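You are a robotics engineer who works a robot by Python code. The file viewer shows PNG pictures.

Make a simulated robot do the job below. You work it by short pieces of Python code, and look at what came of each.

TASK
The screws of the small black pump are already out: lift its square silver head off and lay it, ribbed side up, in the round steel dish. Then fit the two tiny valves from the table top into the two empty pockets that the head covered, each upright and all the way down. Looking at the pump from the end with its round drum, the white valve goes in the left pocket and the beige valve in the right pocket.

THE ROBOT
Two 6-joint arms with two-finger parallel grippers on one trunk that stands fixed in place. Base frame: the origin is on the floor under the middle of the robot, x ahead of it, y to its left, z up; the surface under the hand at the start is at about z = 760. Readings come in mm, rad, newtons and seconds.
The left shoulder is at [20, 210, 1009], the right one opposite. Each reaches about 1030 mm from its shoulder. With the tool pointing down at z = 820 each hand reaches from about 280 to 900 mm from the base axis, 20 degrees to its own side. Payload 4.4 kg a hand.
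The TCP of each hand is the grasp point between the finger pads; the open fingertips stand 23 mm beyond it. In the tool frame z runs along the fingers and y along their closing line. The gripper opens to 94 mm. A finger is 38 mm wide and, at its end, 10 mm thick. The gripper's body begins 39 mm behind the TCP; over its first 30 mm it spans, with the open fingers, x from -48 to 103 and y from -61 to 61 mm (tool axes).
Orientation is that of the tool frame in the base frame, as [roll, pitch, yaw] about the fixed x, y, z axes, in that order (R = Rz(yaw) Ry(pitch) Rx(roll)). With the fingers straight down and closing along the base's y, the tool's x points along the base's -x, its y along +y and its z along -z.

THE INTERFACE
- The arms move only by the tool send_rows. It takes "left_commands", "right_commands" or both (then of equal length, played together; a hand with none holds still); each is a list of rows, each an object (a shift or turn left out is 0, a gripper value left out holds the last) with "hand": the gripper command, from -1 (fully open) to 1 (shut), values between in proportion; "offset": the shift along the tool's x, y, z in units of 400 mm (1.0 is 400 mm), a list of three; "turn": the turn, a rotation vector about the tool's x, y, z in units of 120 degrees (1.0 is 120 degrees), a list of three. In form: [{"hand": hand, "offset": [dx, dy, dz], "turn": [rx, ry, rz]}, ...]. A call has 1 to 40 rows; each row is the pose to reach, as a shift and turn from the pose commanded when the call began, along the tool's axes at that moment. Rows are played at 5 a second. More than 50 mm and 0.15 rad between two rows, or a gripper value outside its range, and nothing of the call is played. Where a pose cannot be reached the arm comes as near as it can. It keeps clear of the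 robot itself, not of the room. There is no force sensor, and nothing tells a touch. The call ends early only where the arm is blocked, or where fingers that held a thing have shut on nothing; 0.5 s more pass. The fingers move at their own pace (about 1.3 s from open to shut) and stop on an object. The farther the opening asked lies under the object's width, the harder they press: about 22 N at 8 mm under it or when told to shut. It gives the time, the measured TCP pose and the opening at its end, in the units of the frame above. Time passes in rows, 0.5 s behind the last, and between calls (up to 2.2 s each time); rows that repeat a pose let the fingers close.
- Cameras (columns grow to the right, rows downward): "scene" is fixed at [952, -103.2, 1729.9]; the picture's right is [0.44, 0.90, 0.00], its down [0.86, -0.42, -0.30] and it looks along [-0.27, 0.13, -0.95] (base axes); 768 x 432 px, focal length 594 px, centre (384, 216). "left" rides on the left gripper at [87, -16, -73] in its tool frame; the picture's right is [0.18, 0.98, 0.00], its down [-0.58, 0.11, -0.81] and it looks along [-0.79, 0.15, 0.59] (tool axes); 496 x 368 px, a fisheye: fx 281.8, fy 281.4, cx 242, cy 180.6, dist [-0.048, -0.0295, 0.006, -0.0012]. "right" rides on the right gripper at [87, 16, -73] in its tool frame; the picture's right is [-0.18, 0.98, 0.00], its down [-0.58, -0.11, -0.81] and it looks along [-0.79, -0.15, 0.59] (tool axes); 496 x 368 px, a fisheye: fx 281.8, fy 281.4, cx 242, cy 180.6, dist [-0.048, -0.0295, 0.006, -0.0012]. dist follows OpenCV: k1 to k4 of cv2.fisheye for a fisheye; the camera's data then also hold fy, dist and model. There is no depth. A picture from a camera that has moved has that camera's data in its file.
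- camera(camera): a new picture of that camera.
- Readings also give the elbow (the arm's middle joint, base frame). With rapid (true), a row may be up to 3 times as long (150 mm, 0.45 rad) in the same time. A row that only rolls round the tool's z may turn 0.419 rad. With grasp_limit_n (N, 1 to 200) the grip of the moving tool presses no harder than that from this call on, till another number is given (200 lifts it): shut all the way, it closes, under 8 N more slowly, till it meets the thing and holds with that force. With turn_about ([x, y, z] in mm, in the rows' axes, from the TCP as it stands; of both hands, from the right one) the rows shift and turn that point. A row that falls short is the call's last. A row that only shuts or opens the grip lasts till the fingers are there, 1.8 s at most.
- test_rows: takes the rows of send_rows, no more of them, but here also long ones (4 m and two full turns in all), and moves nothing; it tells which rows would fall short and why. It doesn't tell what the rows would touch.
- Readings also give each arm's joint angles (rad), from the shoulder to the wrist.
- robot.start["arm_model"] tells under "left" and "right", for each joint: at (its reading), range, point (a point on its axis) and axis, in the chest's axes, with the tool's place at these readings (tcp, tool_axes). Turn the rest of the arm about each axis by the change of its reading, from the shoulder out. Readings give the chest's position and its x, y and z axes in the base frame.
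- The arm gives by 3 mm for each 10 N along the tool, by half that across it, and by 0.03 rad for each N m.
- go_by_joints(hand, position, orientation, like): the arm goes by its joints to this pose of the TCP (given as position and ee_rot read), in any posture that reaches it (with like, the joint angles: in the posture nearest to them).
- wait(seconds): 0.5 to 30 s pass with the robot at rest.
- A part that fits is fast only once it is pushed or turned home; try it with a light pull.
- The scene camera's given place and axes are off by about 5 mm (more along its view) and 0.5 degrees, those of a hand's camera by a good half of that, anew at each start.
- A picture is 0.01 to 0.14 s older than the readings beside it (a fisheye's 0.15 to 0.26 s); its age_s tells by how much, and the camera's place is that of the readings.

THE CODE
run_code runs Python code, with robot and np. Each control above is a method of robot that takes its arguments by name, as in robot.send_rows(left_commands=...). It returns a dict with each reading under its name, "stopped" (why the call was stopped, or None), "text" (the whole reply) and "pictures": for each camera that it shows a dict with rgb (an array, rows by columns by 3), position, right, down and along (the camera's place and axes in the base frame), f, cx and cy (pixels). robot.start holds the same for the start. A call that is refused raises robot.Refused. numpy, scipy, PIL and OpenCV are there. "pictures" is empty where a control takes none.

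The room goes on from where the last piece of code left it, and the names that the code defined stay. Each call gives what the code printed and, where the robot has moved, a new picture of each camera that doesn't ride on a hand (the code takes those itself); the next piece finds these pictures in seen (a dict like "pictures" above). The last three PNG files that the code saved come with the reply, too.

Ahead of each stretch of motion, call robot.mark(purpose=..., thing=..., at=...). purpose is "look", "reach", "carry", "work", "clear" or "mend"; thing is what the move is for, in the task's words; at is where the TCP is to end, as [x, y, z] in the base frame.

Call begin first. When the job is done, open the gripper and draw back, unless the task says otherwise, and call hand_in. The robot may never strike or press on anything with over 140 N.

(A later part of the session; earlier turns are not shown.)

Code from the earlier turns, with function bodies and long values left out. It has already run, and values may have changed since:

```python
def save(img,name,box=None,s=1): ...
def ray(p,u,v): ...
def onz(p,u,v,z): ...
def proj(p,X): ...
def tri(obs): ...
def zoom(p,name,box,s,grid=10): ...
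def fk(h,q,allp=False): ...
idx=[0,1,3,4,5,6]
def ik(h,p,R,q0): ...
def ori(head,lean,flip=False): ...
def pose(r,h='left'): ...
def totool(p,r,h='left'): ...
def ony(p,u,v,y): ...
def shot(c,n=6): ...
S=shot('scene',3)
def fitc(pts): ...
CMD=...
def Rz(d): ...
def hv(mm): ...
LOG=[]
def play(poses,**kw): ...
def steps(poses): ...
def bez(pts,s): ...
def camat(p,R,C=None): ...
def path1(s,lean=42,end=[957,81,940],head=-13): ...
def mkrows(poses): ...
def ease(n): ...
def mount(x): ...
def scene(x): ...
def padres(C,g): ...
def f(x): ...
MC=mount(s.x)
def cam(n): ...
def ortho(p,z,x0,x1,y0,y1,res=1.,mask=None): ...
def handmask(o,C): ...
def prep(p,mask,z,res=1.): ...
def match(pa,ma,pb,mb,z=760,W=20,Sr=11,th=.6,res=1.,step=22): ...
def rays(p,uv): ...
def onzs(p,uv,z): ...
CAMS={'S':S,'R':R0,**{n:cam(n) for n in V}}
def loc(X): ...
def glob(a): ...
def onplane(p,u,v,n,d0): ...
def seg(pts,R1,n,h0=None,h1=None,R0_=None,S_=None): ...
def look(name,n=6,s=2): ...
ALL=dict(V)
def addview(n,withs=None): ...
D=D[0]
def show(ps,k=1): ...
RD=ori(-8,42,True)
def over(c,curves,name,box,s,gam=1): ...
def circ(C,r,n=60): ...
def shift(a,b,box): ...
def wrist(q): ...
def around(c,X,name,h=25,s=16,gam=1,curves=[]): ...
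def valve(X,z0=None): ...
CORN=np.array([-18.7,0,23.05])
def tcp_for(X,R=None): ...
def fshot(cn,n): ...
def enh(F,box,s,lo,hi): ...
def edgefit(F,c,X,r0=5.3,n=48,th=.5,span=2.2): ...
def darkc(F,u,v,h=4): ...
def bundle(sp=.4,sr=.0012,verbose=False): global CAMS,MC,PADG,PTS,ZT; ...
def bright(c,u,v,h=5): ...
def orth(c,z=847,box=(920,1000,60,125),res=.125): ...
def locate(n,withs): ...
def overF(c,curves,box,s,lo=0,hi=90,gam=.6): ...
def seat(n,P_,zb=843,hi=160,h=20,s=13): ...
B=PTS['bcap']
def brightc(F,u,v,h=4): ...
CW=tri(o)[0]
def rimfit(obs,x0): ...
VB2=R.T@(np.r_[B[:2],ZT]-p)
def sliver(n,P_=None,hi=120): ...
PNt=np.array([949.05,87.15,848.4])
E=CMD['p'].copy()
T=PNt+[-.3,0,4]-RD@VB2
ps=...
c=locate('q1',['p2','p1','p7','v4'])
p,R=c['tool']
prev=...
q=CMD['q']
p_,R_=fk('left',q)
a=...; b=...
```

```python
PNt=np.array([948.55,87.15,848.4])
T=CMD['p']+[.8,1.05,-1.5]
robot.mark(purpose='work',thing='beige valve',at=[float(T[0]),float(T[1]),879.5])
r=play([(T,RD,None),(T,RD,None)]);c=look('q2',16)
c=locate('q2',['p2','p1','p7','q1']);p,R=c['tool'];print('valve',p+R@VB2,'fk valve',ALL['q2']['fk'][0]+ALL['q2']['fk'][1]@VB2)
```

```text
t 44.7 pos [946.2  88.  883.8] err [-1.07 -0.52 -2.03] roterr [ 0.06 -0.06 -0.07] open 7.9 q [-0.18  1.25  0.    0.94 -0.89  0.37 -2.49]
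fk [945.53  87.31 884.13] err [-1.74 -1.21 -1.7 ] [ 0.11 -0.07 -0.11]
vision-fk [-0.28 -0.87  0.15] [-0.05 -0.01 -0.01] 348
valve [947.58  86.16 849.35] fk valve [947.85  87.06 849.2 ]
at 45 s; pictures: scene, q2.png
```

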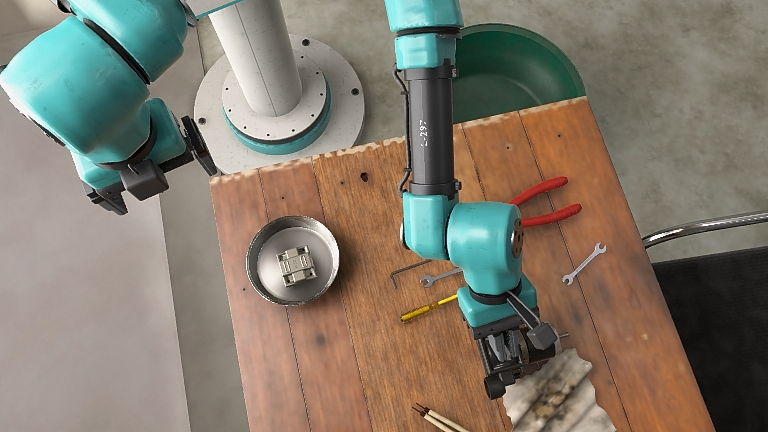

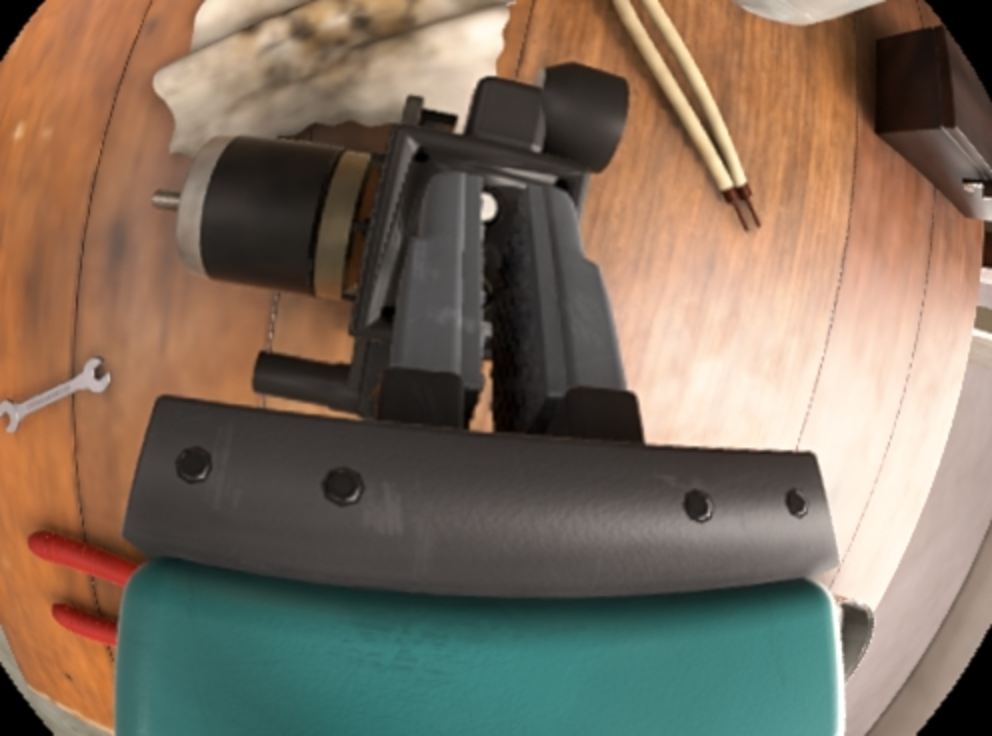

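```python
T=CMD['p']+[.7,.2,0]
r=play([(T,RD,None),(T,RD,None)]);c=look('q3',16)
c=locate('q3',['p2','p1','p7','q1']);p,R=c['tool'];print('valve',p+R@VB2,'fk valve',ALL['q3']['fk'][0]+ALL['q3']['fk'][1]@VB2)
save(sliver('q3',PNt,90),'a.png')
```

```text
t 45.3 pos [946.9  87.2 884.5] err [-1.07 -1.52 -1.33] roterr [ 0.06 -0.06 -0.07] open 7.9 q [-0.18  1.25  0.    0.93 -0.87  0.38 -2.5 ]
fk [947.05  87.83 884.67] err [-0.92 -0.89 -1.16] [ 0.02 -0.18 -0.08]
vision-fk [-0.28 -0.35 -0.98] [ 0.04  0.05 -0.04] 353
valve [949.12  87.19 848.76] fk valve [949.43  87.52 849.75]
at 45 s; pictures: scene, q3.png, a.png
```

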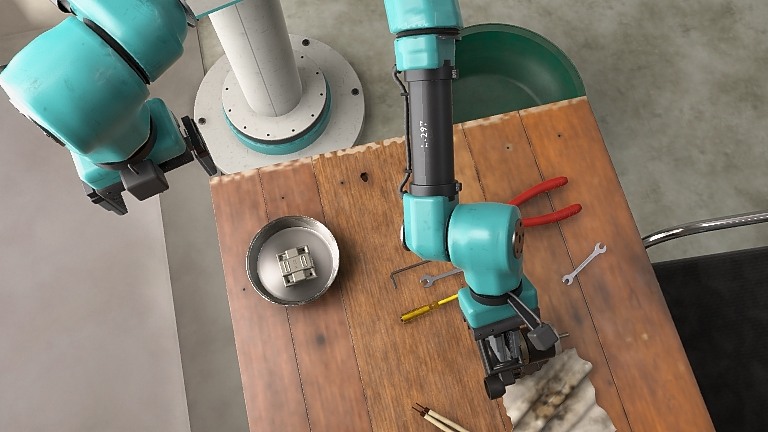

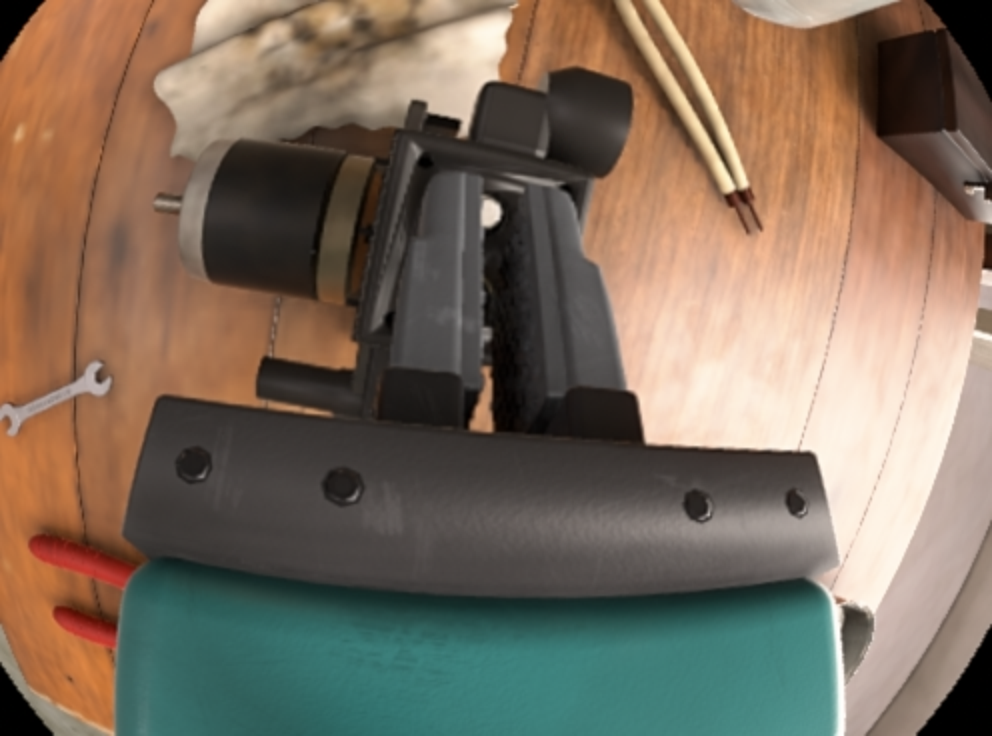

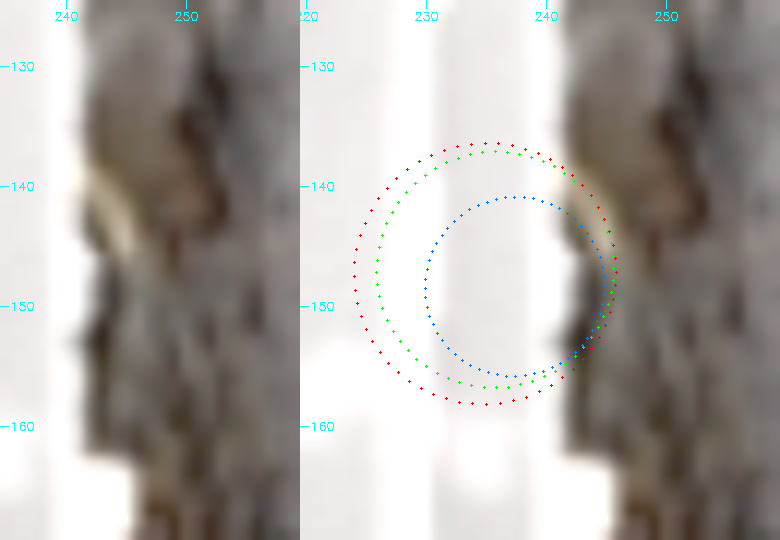

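```python
T=CMD['p']+[-.45,-.2,0]
r=play([(T+[0,0,-d],RD,None) for d in (1.5,3,4.2,5.0)]);c=look('q4',16)
c=locate('q4',['p2','p1','p7','q1']);p,R=c['tool'];print('valve',p+R@VB2,'fk valve',ALL['q4']['fk'][0]+ALL['q4']['fk'][1]@VB2,'corner',p+R@CORN)
save(sliver('q4',PNt,90),'a.png')
```

```text
t 46.4 pos [947.3  87.6 879.7] err [-0.22 -0.92 -1.13] roterr [ 0.06 -0.06 -0.07] open 7.9 q [-0.18  1.26  0.    0.93 -0.88  0.37 -2.5 ]
fk [947.35  89.3  880.04] err [-0.17  0.78 -0.79] [ 0.   -0.15 -0.02]
vision-fk [-0.65 -2.01 -0.05] [ 0.07  0.05 -0.1 ] 335
valve [949.04  87.01 845.07] fk valve [949.72  88.98 845.12] corner [948.27  87.12 850.35]
at 46 s; pictures: scene, q4.png, a.png
```

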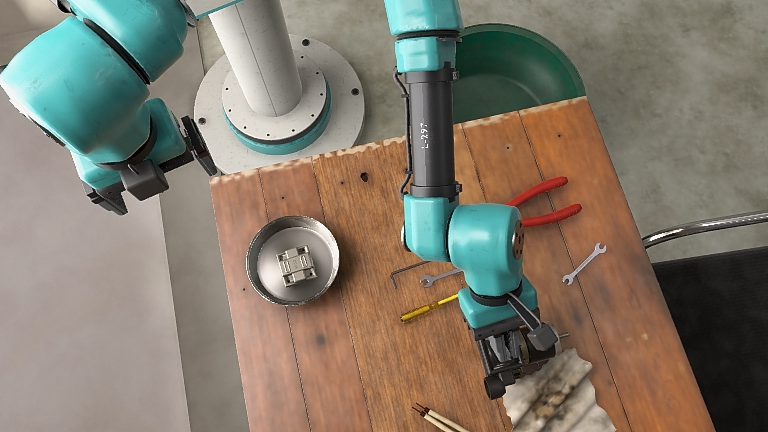

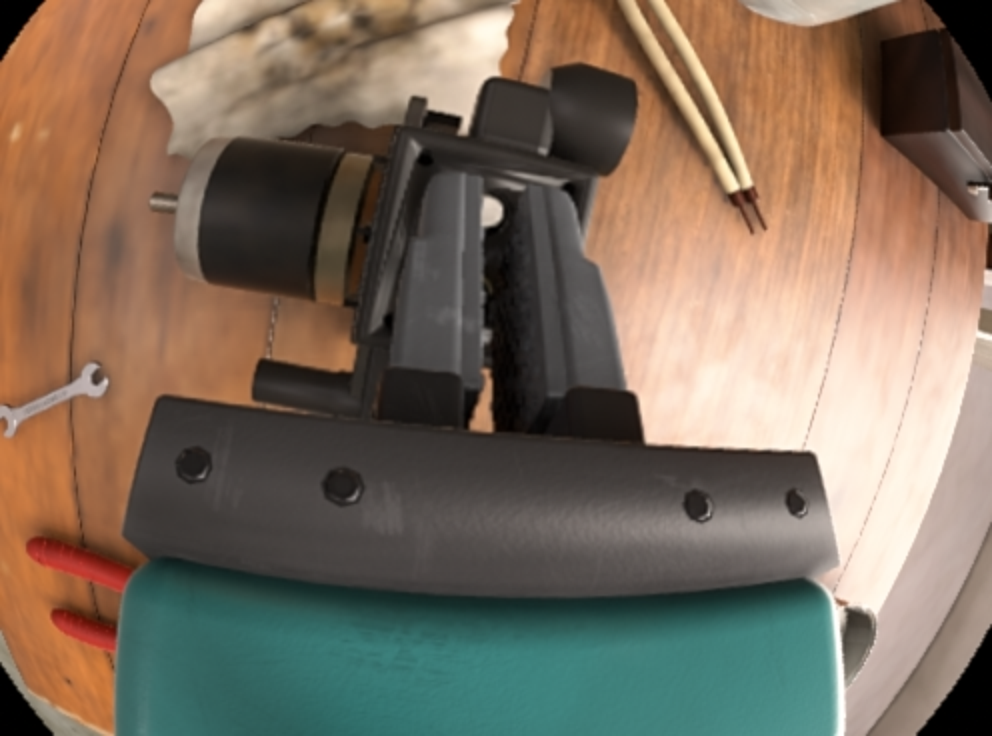

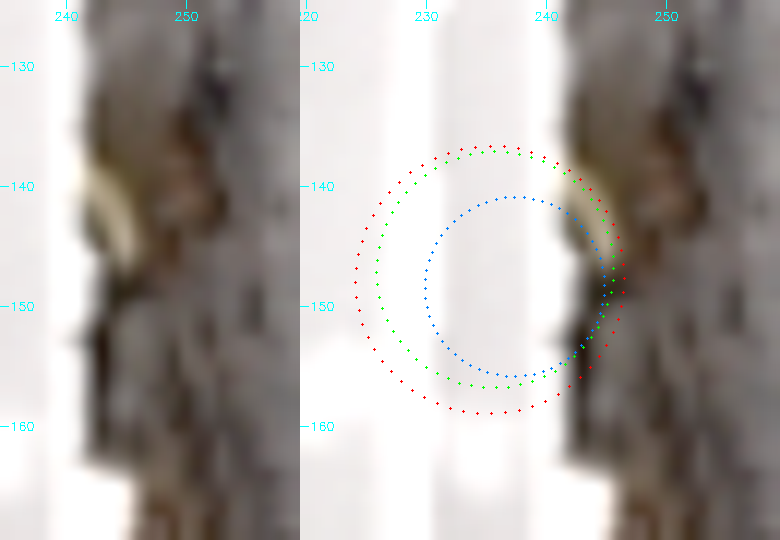

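```python
T=CMD['p']+[-.2,0,-1.3]
r=play([(T,RD,None),(T,RD,None),(T,RD,hv(24))]);c=look('q5',24)
c=locate('q5',['p2','p1','p7','q1']);p,R=c['tool'];print('corner',p+R@CORN)
save(overF(c,[],(205,85,275,170),11,0,220,.6),'a.png')
```

```text
t 47.3 pos [946.   86.7 880.2] err [-1.32 -1.82  0.67] roterr [ 0.06 -0.06 -0.07] open 23.9 q [-0.18  1.26  0.    0.93 -0.89  0.37 -2.49]
fk [946.21  87.01 878.88] err [-1.11 -1.51 -0.65] [ 0.06  0.   -0.1 ]
vision-fk [0.3  0.25 0.22] [ 0.01 -0.08 -0.01] 341
corner [948.06  87.07 849.47]
at 47 s; pictures: scene, q5.png, a.png
```

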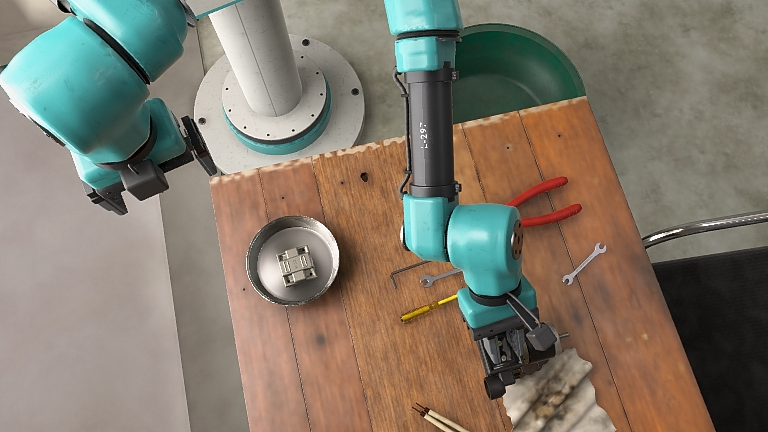

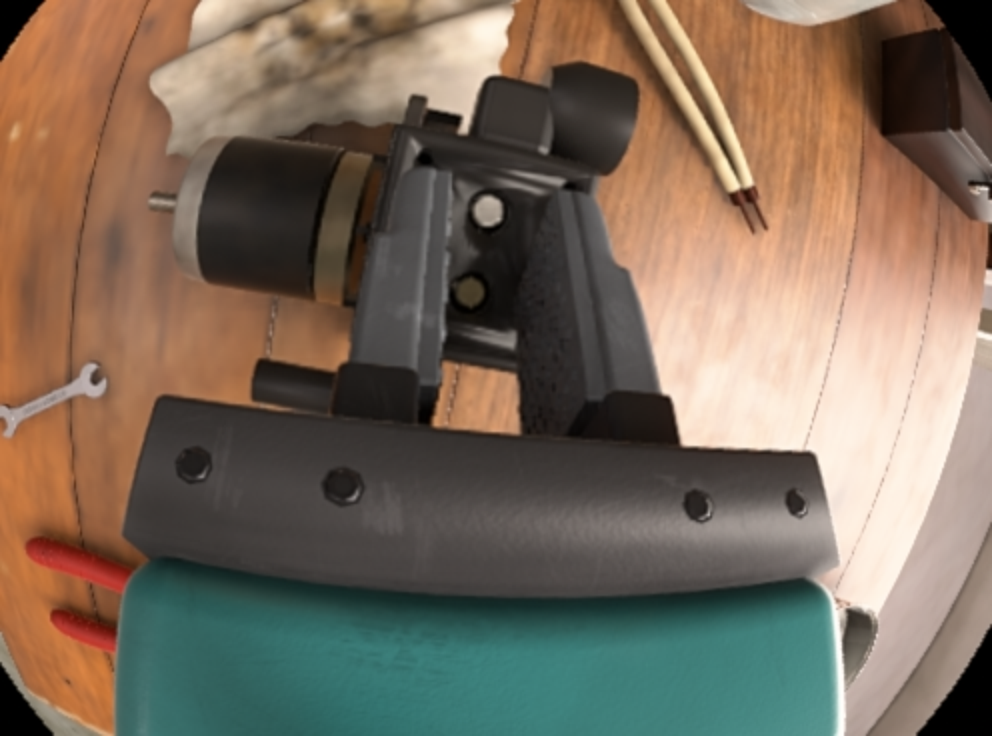

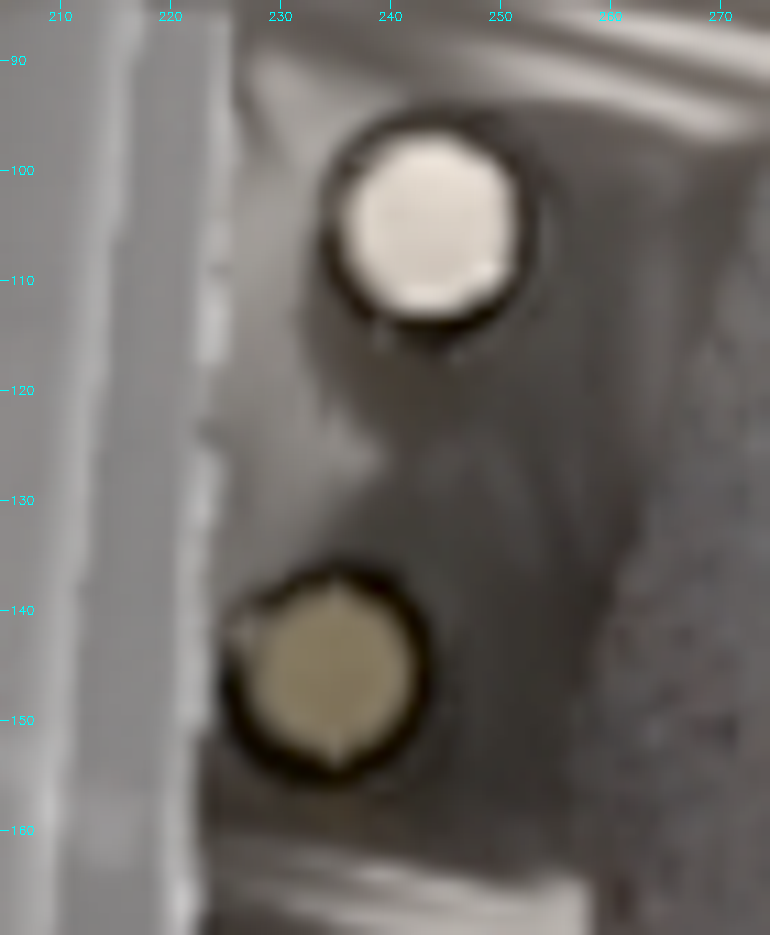

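```python
E=CMD['p'].copy();A=np.array([880,185,965.]);RA=ori(0,36,True)
print(proj(camat(A,RA,MC),np.array([PNt,CW])))
Sx=[.03,.1,.2,.32,.45,.58,.71,.83,.93,.98,1]
ps=seg([E,E+[0,0,60],E+[-15,20,75],A],RA,11,S_=Sx)
ps=[(p,R,hv(24+70*np.clip((s-.1)/.7,0,1))) for (p,R,h),s in zip(ps,Sx)];show(ps)
robot.mark(purpose='clear',thing='beige valve',at=list(map(float,A)))
r=play(ps);c=look('e1',30)
c=locate('e1',['S','v0','p2','v5','v2','R'])
u,v=proj(c,(PNt+CW)/2)[0].astype(int)
save(overF(c,[],(u-45,max(v-45,0),u+45,v+45),10,0,255,.6),'a.png')
S5=shot('scene',4);R5=shot('right',24)
g=dict(CAMS['S']);g['rgb']=S5['rgb'];a=around(g,(PNt+CW)/2,None,30,9,.7);a2=around(g,D,None,54,5,1)
g=dict(CAMS['R']);g['rgb']=R5['rgb'];b=around(g,(PNt+CW)/2,None,18,15,.6);b2=over(g,[],None,(245,0,353,108),5)
save(np.vstack([np.hstack([a,b]),np.hstack([a2,b2])]),'b.png')
```

```text
[[348.82  68.16]
 [355.45  47.36]]
0 [947.28  88.58 884.81] [-0.18  1.26  0.    0.92 -0.86  0.39 -2.52] 0.0
1 [946.85  89.16 896.22] [-0.19  1.25  0.    0.91 -0.83  0.42 -2.54] 0.0
2 [945.34  91.21 910.45] [-0.2   1.23  0.    0.9  -0.8   0.45 -2.55] 0.0
3 [941.98  95.86 924.63] [-0.2   1.21  0.    0.91 -0.79  0.48 -2.55] 0.0
4 [936.17 103.99 936.88] [-0.2   1.18  0.    0.94 -0.79  0.5  -2.54] 0.0
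5 [927.83 115.82 946.41] [-0.2   1.13  0.    0.99 -0.81  0.5  -2.51] 0.0
6 [916.65 131.82 953.76] [-0.18  1.09  0.    1.07 -0.83  0.5  -2.47] 0.0
7 [903.56 150.71 959.07] [-0.17  1.04  0.    1.15 -0.87  0.48 -2.43] 0.0
8 [890.45 169.76 962.72] [-0.15  0.99  0.    1.22 -0.9   0.47 -2.39] 0.0
9 [883.09 180.48 964.37] [-0.14  0.97  0.    1.26 -0.92  0.46 -2.37] 0.0
10 [880. 185. 965.] [-0.13  0.96  0.    1.28 -0.93  0.45 -2.36] 0.0
steps (np.float64(23.58713202124686), 0.022682640847688913) maxdq 0.08 every row is in reach
t 49.8 pos [879.4 184.9 966.1] err [-0.6 -0.1  1.1] roterr [-0.03  0.02 -0.08] open 93.8 q [-0.13  0.95  0.    1.29 -0.94  0.45 -2.35]
fk [878.92 184.82 965.82] err [-1.08 -0.18  0.82] [ 0.02 -0.16 -0.08]
vision-fk [ 1.66 -3.11 -0.11] [-0.02 -0.11 -0.1 ] 480
at 50 s; pictures: scene, e1.png, a.png, b.png
```

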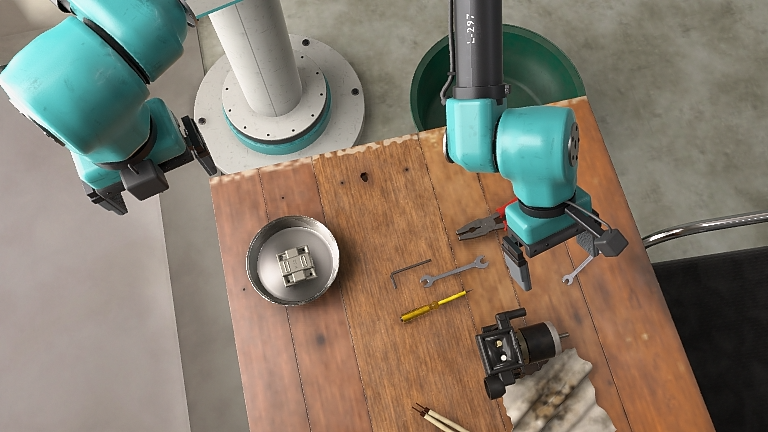

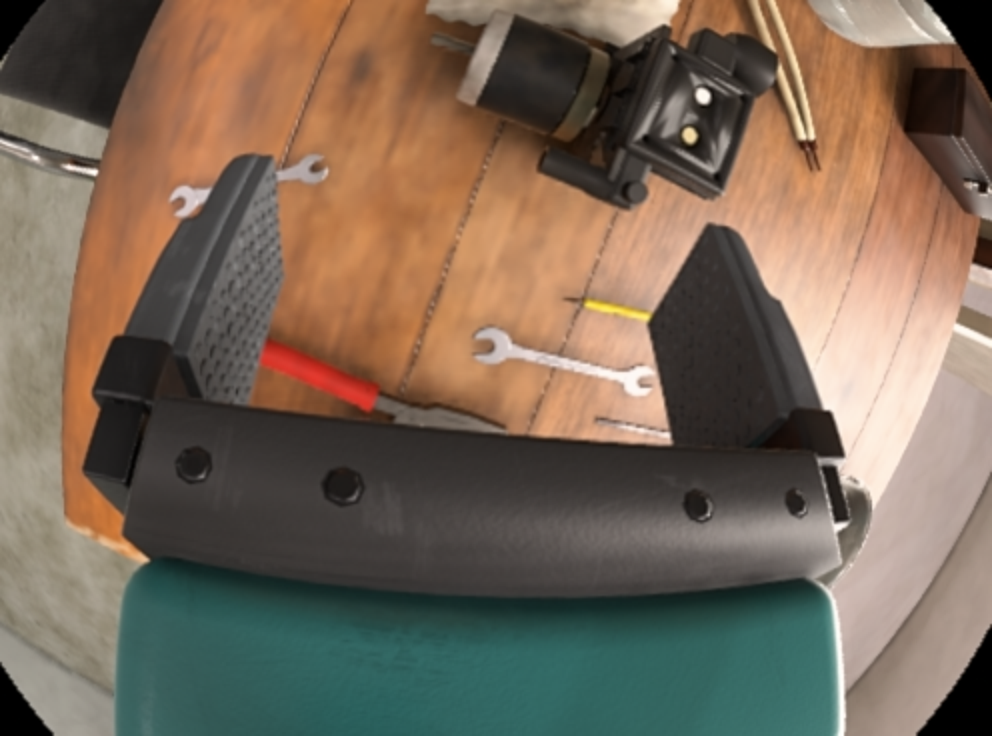

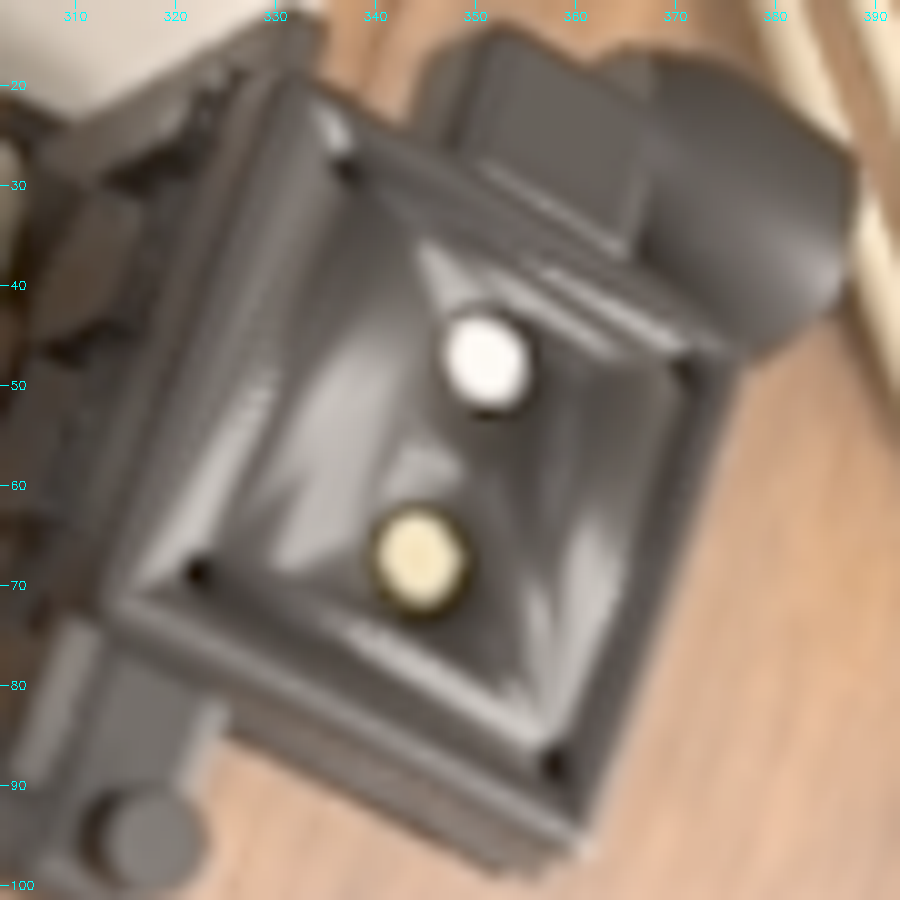

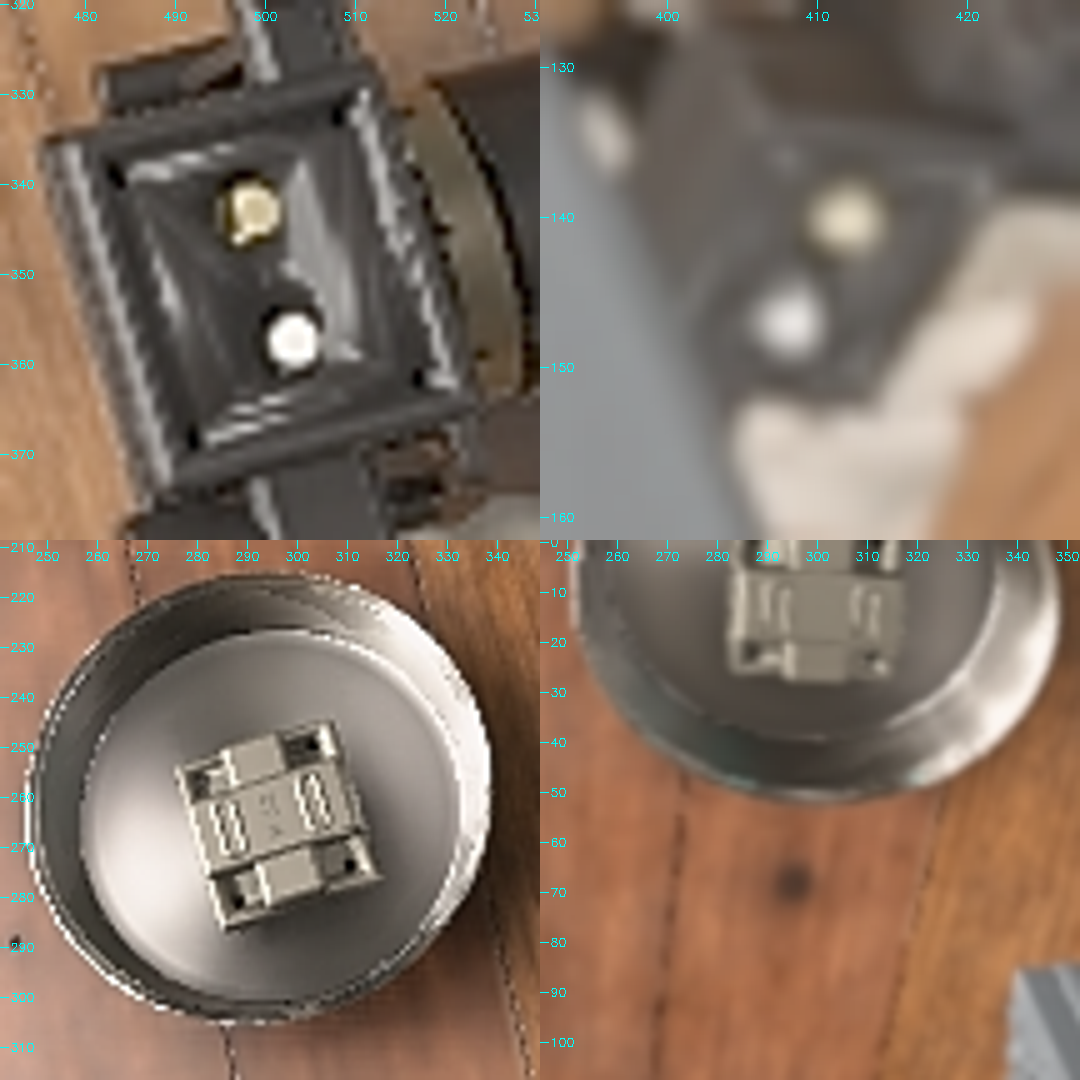

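```python
ce=CAMS['e1']
for nm,a,b,s_,r_ in (('white',(351,47.5),(243.5,105),(503,357),(408,147)),('beige',(344,67),(234.6,145.7),(499,343),(412,140))):
    print(nm,tri([(ce,*brightc(ce['rgb'],*a,5)),(CAMS['q5'],*b),(CAMS['S'],*brightc(S5['rgb'],*s_,4)),(CAMS['R'],*brightc(R5['rgb'],*r_,3))]))
print('pump',shift(S,S5,(515,315,572,365)),shift(S,S5,(482,374,518,400)))
```

```text
white (array([970.12,  83.08, 847.42]), [0.18, 0.2, 0.38, 0.21])
beige (array([949.47,  87.53, 847.16]), [0.39, 0.11, 0.59, 0.35])
pump (0.891, array([ 5.54,  0.42, -1.76, -0.96]), array([-0.48, -0.04])) (0.985, array([ 0.54, -0.13, -0.78,  0.55]), array([0.52, 0.47]))
at 50 s; pictures: none, as the robot has not moved
```

Request:
hand_in()

```text
Handed in.
```

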